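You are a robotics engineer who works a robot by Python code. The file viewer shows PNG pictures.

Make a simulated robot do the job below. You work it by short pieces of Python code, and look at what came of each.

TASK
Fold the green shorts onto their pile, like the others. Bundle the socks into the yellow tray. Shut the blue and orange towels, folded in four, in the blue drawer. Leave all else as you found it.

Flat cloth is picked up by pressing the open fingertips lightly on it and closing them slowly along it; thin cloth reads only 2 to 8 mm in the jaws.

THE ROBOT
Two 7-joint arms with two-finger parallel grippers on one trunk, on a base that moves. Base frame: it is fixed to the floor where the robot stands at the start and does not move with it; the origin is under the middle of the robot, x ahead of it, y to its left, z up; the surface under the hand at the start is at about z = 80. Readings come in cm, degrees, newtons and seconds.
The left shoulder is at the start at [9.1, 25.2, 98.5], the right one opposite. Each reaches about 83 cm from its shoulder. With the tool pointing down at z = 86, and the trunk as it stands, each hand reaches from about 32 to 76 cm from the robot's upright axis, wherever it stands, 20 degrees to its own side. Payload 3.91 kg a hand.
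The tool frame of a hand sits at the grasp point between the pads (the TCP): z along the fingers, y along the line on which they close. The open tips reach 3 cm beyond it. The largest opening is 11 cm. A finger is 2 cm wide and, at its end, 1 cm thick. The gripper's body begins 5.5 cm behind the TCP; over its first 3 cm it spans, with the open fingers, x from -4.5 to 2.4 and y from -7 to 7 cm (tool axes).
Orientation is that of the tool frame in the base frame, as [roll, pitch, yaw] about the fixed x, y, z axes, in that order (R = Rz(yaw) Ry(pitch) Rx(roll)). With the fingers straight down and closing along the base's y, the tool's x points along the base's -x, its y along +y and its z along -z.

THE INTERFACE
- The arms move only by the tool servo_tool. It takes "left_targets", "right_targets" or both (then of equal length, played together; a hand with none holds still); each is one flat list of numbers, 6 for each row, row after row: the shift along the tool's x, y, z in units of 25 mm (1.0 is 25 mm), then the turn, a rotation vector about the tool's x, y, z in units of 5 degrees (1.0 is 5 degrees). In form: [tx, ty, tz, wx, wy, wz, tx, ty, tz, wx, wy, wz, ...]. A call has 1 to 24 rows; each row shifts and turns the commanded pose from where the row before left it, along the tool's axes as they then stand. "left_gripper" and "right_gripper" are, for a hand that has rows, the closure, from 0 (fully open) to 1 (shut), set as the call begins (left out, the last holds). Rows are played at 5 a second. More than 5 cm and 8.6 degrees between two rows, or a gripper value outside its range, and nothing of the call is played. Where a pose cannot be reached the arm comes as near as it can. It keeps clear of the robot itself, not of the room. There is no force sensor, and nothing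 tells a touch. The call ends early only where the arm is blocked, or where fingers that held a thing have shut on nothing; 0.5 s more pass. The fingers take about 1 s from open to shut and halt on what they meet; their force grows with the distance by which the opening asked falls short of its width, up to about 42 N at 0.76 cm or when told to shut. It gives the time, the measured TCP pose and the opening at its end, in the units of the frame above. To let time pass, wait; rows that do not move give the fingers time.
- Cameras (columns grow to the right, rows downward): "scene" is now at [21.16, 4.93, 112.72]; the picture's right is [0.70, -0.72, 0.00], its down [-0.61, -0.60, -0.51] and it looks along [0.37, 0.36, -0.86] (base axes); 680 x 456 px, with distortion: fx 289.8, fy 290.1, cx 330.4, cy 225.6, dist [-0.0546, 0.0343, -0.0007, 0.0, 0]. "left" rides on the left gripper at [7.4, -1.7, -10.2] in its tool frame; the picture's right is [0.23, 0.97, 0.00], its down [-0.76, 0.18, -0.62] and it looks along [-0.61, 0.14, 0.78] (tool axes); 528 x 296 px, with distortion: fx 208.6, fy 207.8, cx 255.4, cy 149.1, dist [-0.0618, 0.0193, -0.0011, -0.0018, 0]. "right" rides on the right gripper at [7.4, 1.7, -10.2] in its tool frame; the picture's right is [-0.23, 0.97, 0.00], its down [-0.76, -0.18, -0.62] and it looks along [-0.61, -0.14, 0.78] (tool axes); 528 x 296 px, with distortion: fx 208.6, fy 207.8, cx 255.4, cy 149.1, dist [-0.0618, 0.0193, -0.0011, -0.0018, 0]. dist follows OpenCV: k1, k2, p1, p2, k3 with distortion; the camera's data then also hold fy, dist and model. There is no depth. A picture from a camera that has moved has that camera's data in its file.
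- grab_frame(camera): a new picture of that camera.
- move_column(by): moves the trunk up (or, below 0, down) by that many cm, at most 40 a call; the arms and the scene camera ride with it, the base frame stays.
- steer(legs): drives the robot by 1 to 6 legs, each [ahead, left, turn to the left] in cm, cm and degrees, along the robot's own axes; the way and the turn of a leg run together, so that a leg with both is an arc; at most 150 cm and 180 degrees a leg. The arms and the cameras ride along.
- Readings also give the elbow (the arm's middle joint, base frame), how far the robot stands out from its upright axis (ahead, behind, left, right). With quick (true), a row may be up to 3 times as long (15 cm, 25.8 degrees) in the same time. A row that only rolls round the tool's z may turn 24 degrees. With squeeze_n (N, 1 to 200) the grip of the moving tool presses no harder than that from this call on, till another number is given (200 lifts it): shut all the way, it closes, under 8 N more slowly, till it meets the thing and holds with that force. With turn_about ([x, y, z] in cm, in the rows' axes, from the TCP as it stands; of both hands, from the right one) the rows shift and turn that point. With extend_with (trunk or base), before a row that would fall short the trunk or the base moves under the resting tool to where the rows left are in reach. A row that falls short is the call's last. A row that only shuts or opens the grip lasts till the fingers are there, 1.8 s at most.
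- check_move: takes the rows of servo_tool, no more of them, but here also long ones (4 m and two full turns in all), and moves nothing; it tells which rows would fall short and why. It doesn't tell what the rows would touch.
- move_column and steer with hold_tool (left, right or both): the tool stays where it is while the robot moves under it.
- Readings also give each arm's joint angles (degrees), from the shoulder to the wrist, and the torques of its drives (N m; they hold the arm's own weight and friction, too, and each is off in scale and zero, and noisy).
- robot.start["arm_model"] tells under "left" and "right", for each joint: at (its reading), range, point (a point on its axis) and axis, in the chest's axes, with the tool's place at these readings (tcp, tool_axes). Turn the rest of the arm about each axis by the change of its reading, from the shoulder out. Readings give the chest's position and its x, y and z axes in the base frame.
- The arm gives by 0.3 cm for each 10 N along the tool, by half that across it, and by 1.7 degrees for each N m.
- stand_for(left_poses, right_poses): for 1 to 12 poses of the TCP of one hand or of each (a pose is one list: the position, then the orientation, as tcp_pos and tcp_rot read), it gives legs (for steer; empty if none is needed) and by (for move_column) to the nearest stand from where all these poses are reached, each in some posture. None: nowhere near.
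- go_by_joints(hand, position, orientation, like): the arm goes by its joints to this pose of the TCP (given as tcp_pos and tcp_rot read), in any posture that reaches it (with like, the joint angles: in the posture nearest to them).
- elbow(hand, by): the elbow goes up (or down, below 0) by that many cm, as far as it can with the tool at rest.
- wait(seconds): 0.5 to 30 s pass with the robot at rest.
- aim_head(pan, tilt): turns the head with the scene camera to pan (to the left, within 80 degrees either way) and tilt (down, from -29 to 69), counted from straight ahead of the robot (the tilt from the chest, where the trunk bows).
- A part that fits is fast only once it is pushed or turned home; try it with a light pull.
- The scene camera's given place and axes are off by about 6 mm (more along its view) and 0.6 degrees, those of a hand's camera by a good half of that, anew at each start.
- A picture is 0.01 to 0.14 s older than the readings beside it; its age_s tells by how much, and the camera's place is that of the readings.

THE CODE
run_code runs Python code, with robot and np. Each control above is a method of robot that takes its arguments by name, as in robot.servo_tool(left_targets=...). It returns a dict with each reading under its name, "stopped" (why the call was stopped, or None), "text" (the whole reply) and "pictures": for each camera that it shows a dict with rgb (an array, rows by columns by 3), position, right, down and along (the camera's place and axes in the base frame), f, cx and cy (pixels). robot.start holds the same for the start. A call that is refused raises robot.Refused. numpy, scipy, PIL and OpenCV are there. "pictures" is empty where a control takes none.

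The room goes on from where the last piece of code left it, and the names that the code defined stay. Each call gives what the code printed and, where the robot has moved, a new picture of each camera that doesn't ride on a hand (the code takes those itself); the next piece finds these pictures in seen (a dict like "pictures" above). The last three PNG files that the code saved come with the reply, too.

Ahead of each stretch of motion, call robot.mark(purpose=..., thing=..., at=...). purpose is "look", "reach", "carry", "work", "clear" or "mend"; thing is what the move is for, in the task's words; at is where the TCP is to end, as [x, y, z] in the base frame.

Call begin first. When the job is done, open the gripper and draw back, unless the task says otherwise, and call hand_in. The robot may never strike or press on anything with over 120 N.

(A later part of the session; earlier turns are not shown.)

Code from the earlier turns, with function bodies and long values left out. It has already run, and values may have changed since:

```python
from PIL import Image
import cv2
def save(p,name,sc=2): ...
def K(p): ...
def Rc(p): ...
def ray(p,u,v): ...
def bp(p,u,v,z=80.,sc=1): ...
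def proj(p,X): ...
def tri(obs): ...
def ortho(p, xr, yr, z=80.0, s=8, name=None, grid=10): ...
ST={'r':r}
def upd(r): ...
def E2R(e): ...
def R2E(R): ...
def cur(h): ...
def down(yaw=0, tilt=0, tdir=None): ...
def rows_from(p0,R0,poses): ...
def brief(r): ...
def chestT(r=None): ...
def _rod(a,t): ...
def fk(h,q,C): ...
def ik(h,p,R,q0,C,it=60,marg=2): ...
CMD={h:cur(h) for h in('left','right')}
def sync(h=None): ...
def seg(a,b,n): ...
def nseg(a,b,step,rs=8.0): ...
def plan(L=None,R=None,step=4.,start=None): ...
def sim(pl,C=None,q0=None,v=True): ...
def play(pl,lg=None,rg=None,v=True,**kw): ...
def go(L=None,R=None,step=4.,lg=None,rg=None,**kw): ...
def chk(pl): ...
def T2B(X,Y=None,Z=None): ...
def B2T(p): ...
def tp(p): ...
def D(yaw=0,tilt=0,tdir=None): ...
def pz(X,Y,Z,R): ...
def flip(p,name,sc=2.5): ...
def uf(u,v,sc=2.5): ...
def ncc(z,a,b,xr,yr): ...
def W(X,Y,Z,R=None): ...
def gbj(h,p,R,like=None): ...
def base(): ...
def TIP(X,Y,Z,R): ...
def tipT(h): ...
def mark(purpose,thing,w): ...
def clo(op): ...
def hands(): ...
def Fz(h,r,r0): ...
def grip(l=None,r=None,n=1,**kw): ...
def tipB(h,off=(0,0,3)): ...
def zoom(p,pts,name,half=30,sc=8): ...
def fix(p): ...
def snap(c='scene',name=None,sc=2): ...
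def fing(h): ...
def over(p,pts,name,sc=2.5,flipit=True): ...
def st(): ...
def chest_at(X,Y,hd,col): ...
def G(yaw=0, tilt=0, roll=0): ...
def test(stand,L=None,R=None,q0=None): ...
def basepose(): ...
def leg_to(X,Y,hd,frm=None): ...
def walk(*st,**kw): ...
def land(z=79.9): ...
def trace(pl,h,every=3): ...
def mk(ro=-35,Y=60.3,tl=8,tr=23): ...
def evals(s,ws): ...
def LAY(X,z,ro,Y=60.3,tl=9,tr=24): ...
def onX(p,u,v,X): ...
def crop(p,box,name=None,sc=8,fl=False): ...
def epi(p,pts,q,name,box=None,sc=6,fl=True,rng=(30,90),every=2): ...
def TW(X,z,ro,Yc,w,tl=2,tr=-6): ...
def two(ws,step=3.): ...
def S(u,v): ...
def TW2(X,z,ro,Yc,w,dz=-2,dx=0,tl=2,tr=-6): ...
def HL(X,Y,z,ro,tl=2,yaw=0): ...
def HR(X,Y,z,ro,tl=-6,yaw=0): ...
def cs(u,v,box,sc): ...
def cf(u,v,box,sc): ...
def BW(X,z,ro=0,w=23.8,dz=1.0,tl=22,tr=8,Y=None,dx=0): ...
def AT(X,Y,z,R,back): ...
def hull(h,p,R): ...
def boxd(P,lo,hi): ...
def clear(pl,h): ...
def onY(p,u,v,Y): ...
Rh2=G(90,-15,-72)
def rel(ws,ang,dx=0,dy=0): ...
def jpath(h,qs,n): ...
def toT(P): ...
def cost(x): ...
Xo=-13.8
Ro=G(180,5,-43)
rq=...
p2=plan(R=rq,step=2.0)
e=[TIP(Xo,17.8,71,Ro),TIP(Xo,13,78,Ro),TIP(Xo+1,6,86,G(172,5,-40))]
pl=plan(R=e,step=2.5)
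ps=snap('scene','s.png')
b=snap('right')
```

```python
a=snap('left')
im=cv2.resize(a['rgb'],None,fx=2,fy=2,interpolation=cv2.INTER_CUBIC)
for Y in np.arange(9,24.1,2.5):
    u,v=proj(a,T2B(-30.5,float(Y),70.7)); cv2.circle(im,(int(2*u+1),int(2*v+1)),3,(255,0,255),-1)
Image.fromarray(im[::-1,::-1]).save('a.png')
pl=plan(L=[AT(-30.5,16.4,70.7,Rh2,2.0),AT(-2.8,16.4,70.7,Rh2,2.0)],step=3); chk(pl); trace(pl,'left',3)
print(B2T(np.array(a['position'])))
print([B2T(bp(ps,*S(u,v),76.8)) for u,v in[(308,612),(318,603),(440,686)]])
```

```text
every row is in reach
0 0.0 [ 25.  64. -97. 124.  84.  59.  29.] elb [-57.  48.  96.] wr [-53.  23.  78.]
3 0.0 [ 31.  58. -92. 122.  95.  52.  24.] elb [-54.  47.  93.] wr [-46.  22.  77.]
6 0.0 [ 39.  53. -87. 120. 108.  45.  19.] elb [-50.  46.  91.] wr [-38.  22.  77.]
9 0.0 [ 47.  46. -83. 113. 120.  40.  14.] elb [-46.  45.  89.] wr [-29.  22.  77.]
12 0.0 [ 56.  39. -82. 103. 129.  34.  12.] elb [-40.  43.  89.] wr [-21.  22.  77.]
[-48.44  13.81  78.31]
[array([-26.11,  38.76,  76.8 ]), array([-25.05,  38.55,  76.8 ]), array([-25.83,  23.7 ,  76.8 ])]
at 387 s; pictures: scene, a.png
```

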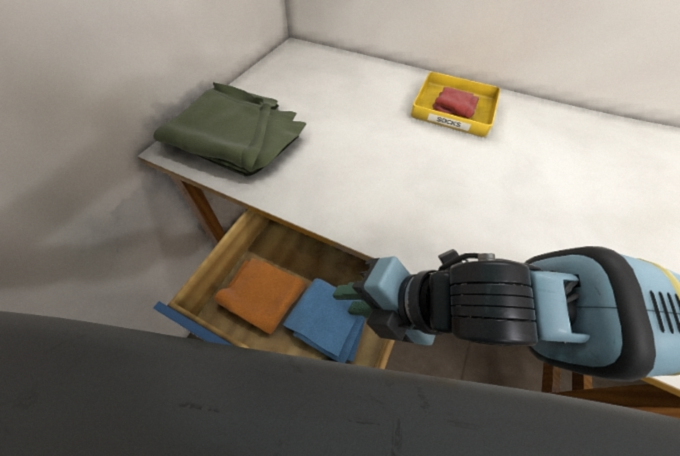

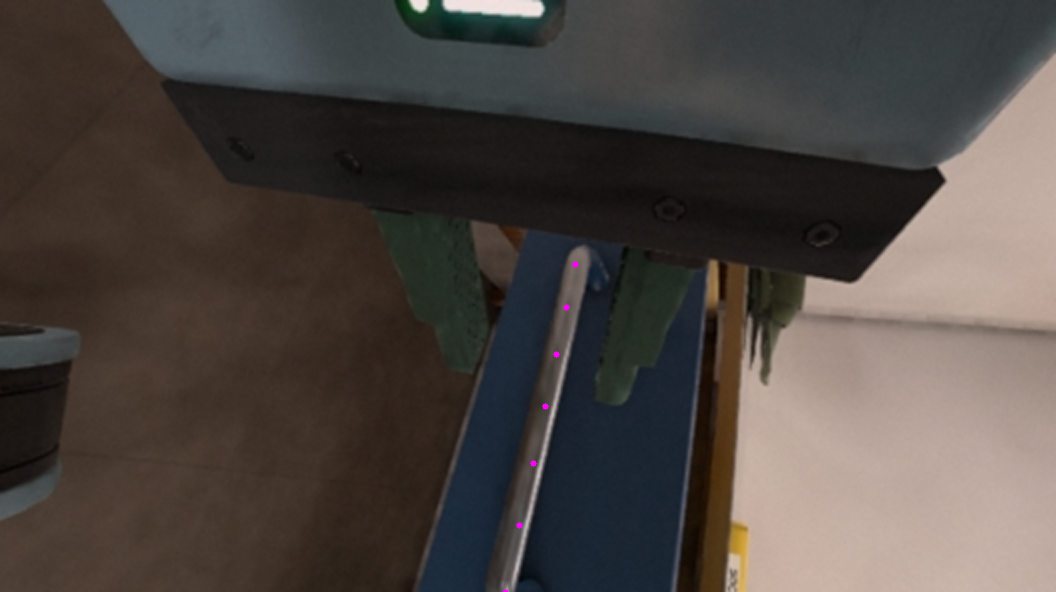

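```python
g=AT(-30.4,16.4,70.7,Rh2,2.0); rest=TIP(-6,-14,92,G(140,5,-22))
pl=plan(L=[g],R=[rest],step=4); chk(pl)
mark('reach','blue drawer',g)
play(pl,rg=0.3); grip(l=1,squeeze_n=40); r0=ST['r']; x0=tipT('left'); print(x0,np.array(r0['left_tcp_pos'])-CMD['left'][0])
if 0.9<r0['left_opening']<1.5:
    gz=70.7+float(r0['left_tcp_pos'][2]-CMD['left'][0][2])*.8
    w=[AT(-6,16.4,gz,Rh2,2.0),AT(-2.6,16.4,gz,Rh2,2.0)]
    mark('work','blue drawer',w[-1])
    go(L=w,step=[2.0,0.9]); print(tipT('left'),B2T(CMD['left'][0]+3*Rh2.apply([0,0,1.])))
ps=snap('scene','s.png'); a,b=hands()
```

```text
right hand would fall short: row 2, 3, 4, 5, 6 (row 2: joint 4 at its end (1 is at the shoulder); short by 2.0 cm and 3.0 degrees; the last pose is in reach with the trunk moved by 10.0 cm; with extend_with the robot looks for a place from which the rows are in reach)
!! None ['right hand out of reach, approached as far as the arm can: row 2 (row 2: joint 4 at its end (1 is at the shoulder); short by 2.0 cm and 3.0 degrees)']
left [-1.84, 18.07, 72.33] [-107.6, -4.4, -88.7] open 4.16 err [0. 0. 0.] q [24.3, 64.2, -96.3, 124.0, 83.6, 59.2, 29.0]
right [26.73, 6.99, 89.75] [-144.2, 4.9, 2.6] open 7.7 err [0. 0. 0.] q [89.1, 45.9, -80.1, 143.8, 51.6, -67.5, -50.6]
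t 390.1 open 0.0 7.7 None
[-33.06  17.14  71.43] [-0.02  0.   -0.01]
at 390 s; pictures: scene, s.png, h.png
```

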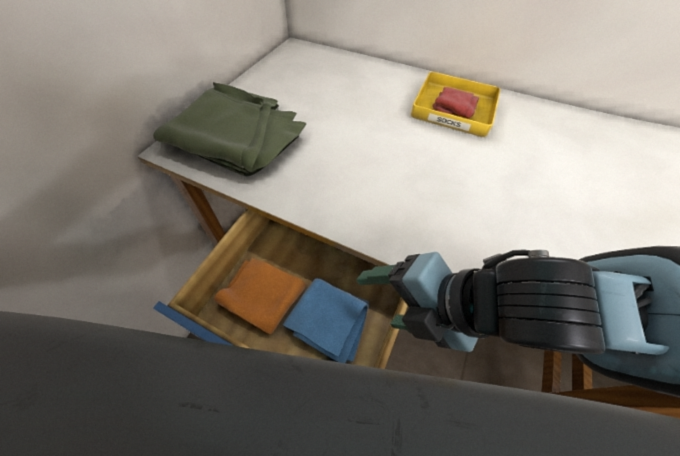

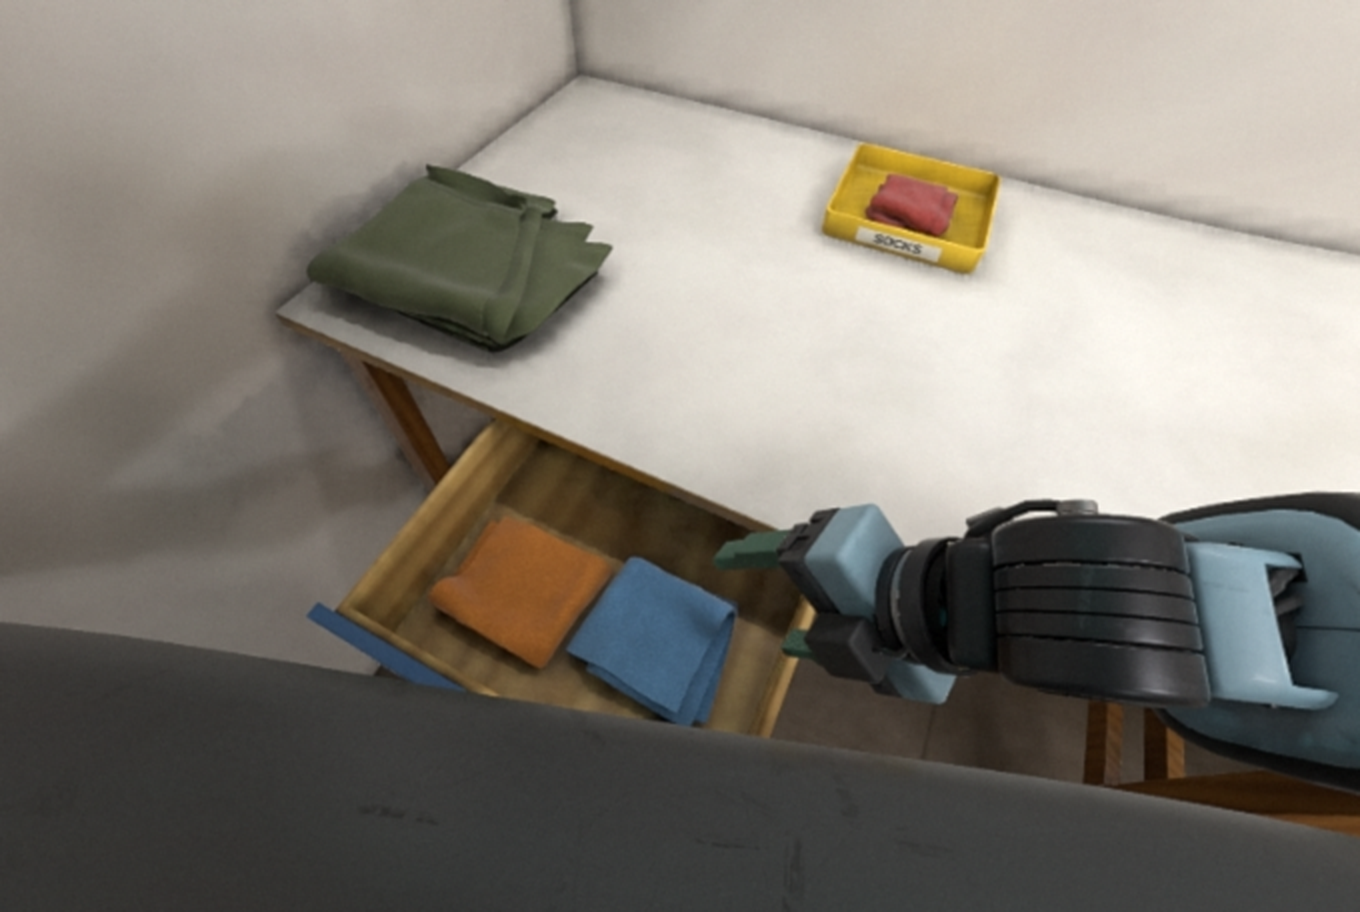

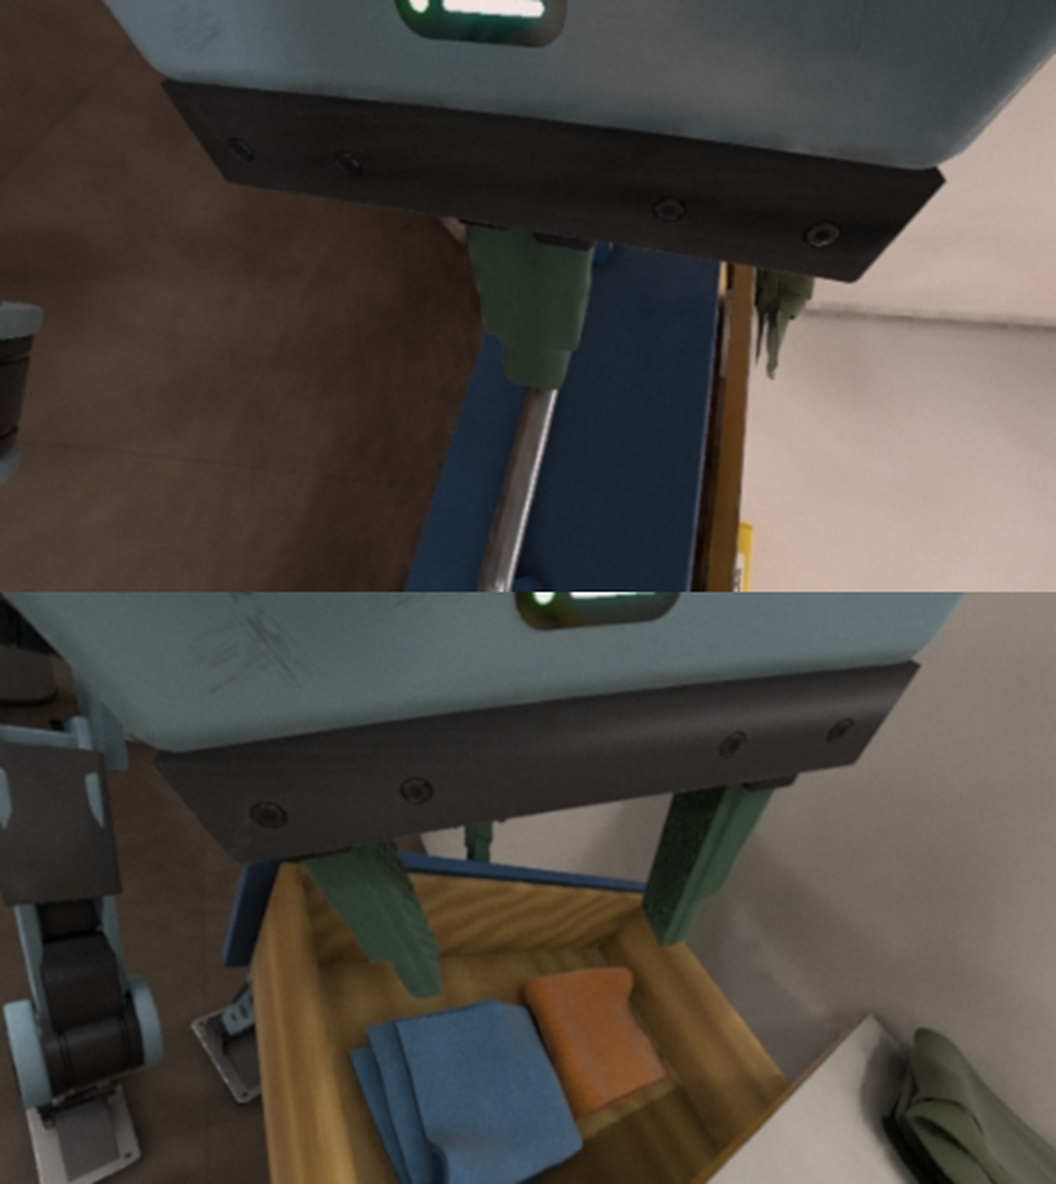

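```python
mark('mend','blue drawer',g)
grip(l=clo(4.2))
r=go(L=[g],step=2)
assert not r['stopped'] and 'short' not in r['text']
grip(l=1,squeeze_n=40); r0=ST['r']; x0=tipT('left'); print(x0,np.array(r0['left_tcp_pos'])-CMD['left'][0])
if 0.9<r0['left_opening']<1.5:
    gz=70.7+float(r0['left_tcp_pos'][2]-CMD['left'][0][2])*.8
    w=[AT(-6,16.4,gz,Rh2,2.0),AT(-2.6,16.4,gz,Rh2,2.0)]
    mark('work','blue drawer',w[-1])
    go(L=w,step=[2.0,0.9]); print(tipT('left'),B2T(CMD['left'][0]+3*Rh2.apply([0,0,1.])))
ps=snap('scene','s.png'); a,b=hands()
```

```text
t 390.9 open 4.19 7.7 None
left [2.57, 18.06, 71.1] [-107.2, -4.5, -88.5] open 4.19 err [-0.24 -0.01  0.1 ] q [29.0, 59.3, -94.7, 122.2, 90.4, 56.1, 26.2]
t 392.7 open 1.19 7.7 None
[-28.47  15.89  70.17] [0.08 0.02 0.06]
left [28.73, 25.38, 70.87] [-107.9, -4.1, -89.0] open 1.16 err [-0.86 -0.11 -0.18] q [56.1, 39.8, -83.1, 103.8, 129.6, 34.9, 11.8]
[-1.64 16.   69.95] [-0.76 15.88 70.15]
at 397 s; pictures: scene, s.png, h.png
```

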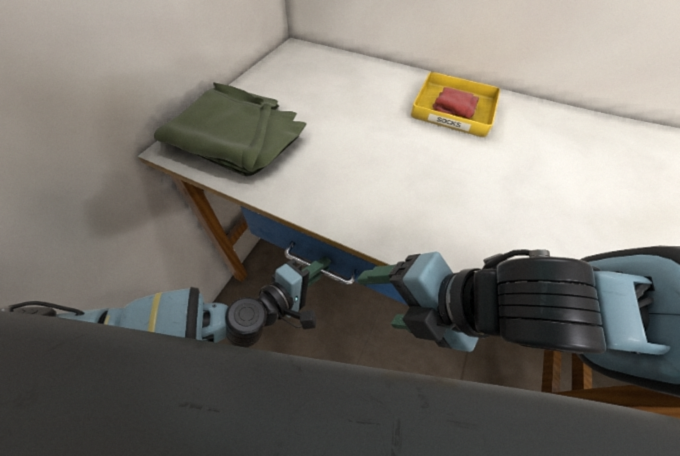

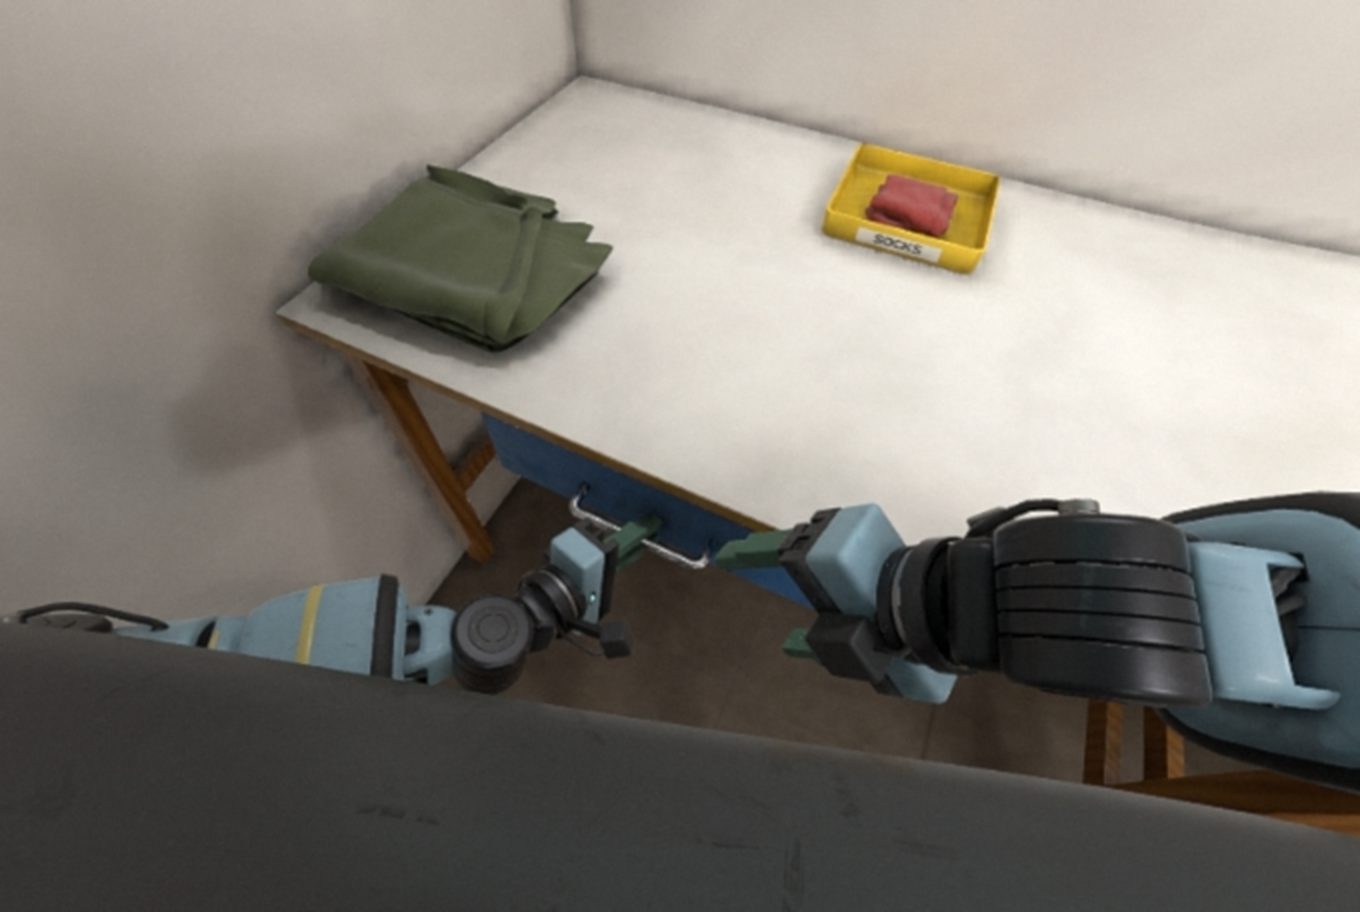

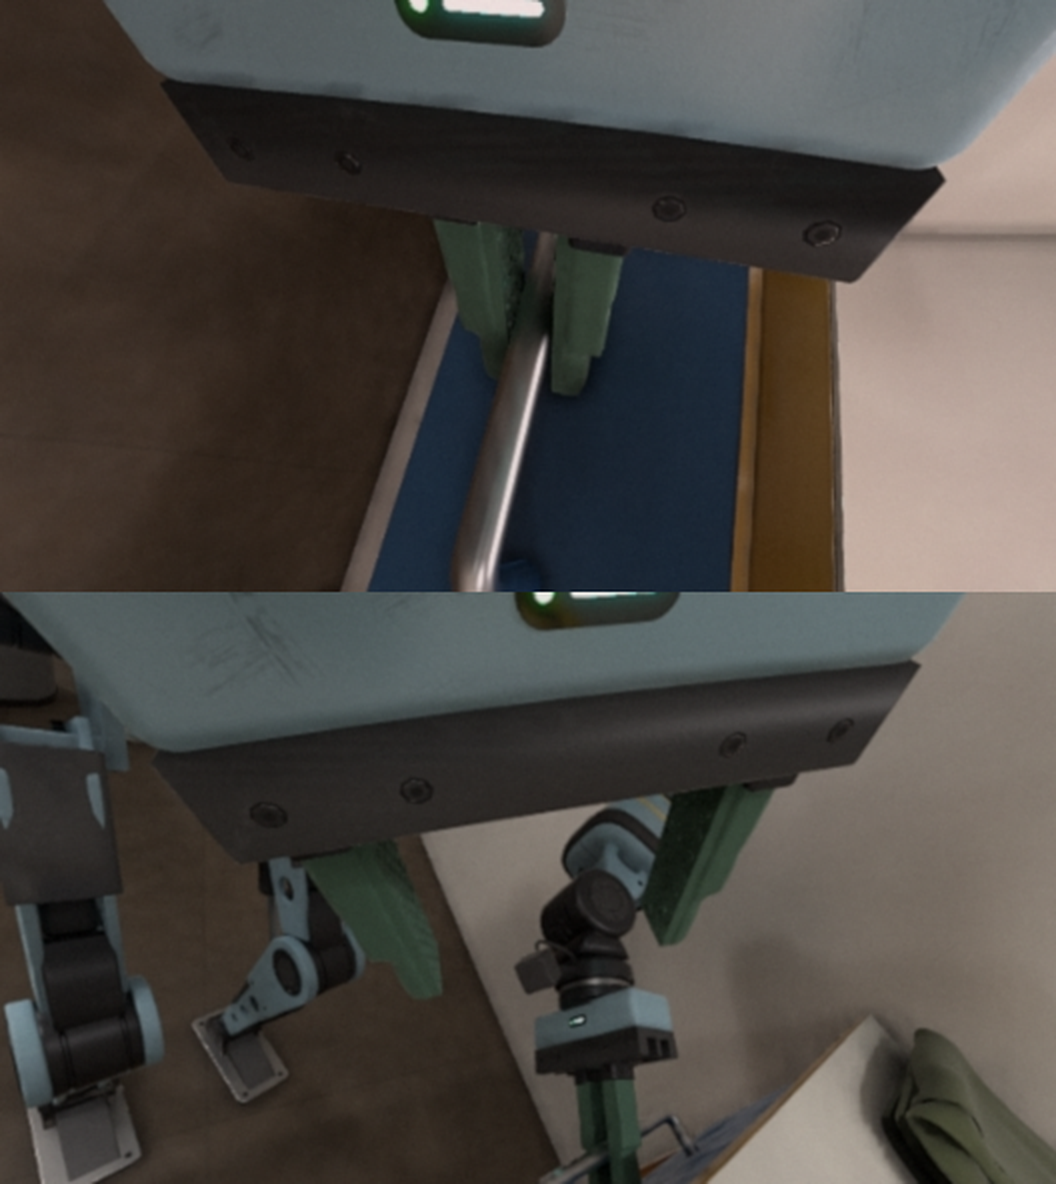

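```python
x1=tipT('left')[0]; r0=ST['r']
go(L=[AT(-1.8,16.4,gz,Rh2,2.0)],step=0.4); st(); print('advanced',tipT('left')[0]-x1)
```

```text
left [28.9, 25.44, 70.87] [-108.0, -4.2, -89.2] open 1.19 err [-1.47 -0.27 -0.18] q [56.5, 39.4, -83.0, 103.3, 130.1, 34.4, 11.7]
[('l', array([-1.46, 16.  , 69.95]), np.float64(-0.18), array([-10.5,  -1.6,   1.5])), ('r', array([-11.21,   1.36,  87.44]), np.float64(0.11), array([ 0.7, -0.7, -0.4]))]
advanced 0.17505617547460162
at 397 s; pictures: scene
```

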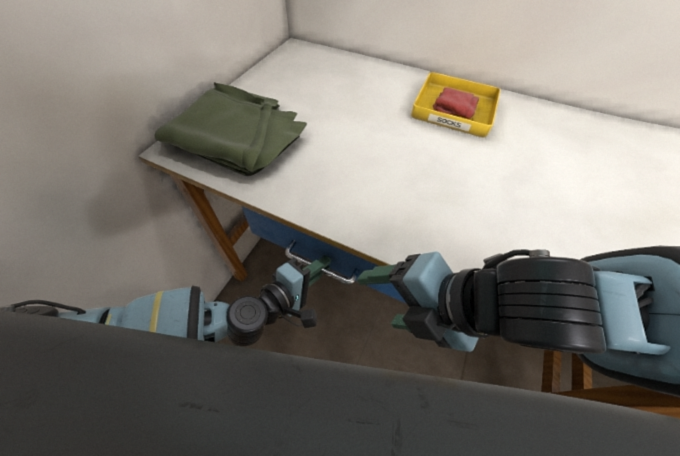

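```python
w=[AT(-3.3,16.4,70.6,Rh2,-3.5),TIP(-16,19,74,G(86,-15,-68))]
mark('clear','blue drawer',w[-1])
go(L=[AT(-3.2,16.4,gz,Rh2,2.0)],step=2,v=False); print(tipT('left'))
grip(l=clo(6))
pl=plan(L=w,step=3); chk(pl); play(pl)
ps=snap('scene','s.png'); a,b=hands()
print(B2T(bp(ps,*S(585,490),70.7)))
```

```text
[-1.46 15.99 69.95]
t 398.4 open 5.86 7.7 None
every row is in reach
left [14.11, 24.61, 75.08] [-111.3, -5.8, -92.4] open 6.02 err [-0.04 -0.03 -0.01] q [46.2, 62.2, -85.5, 128.1, 121.6, 37.1, 14.1]
[-0.55 24.76 70.7 ]
at 400 s; pictures: scene, s.png, h.png
```

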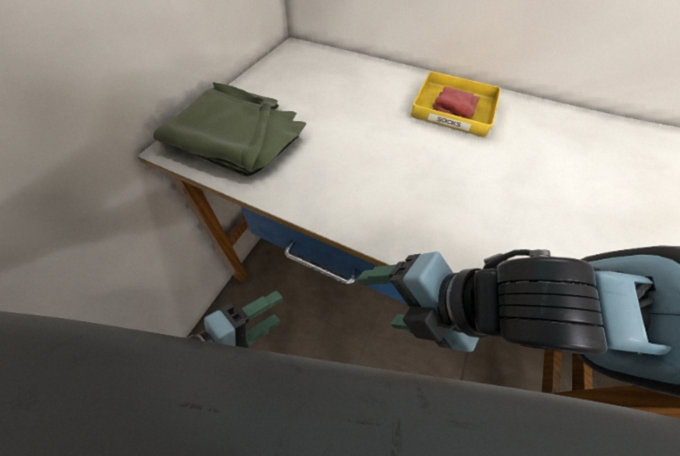

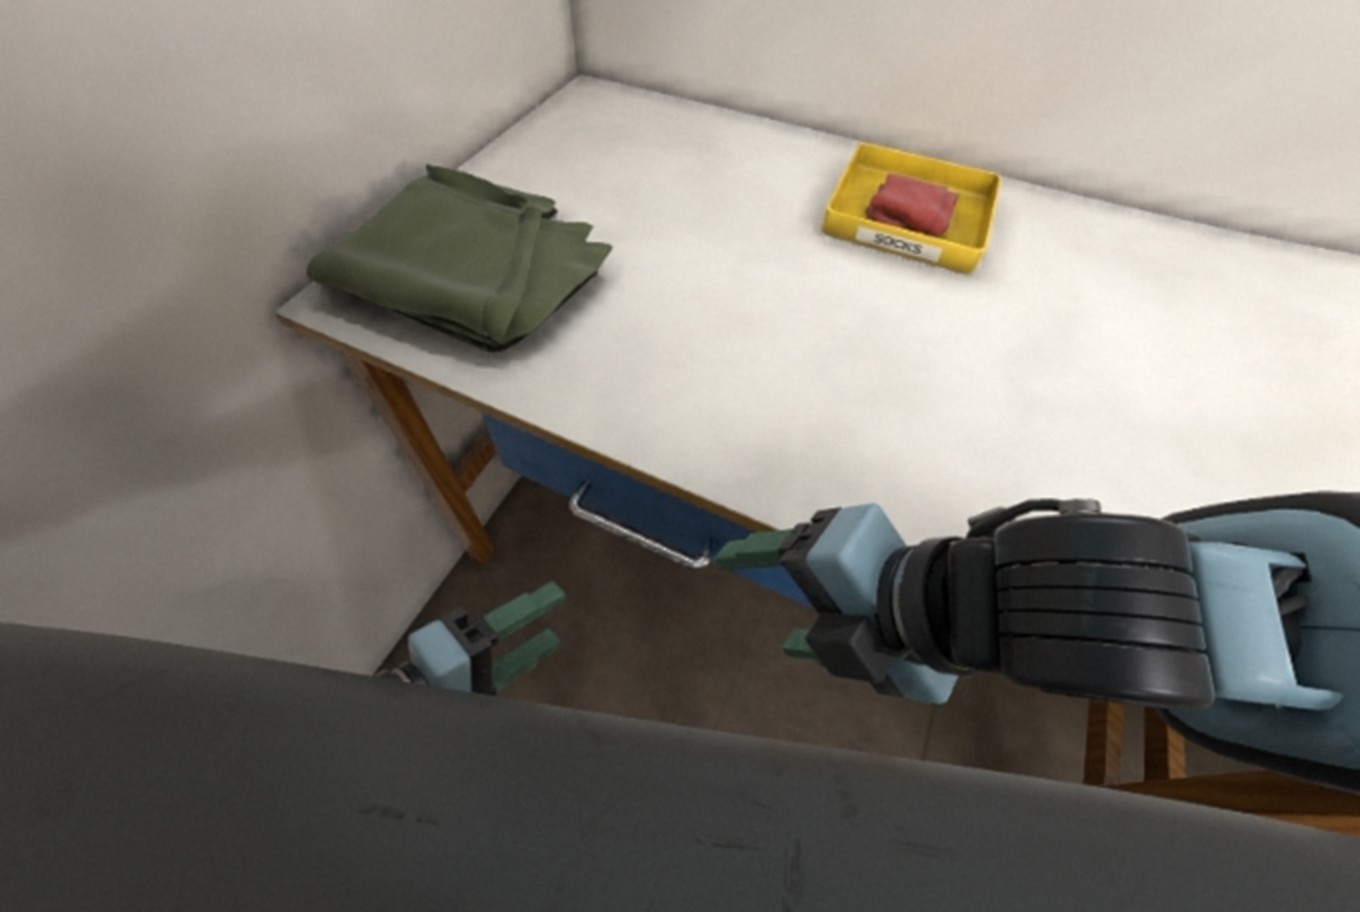

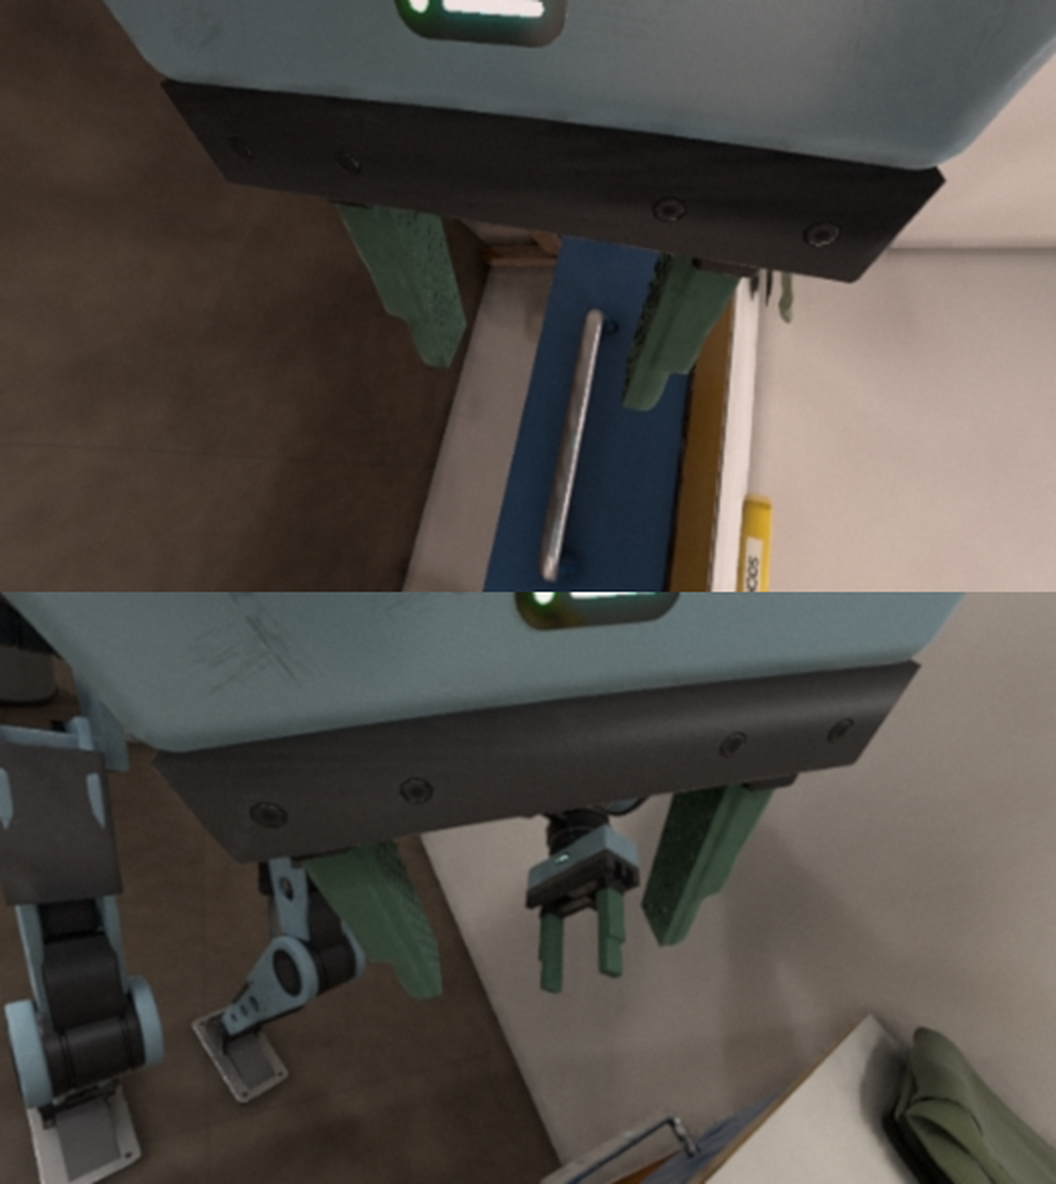

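Request:
hand_in()

```text
Handed in.
```

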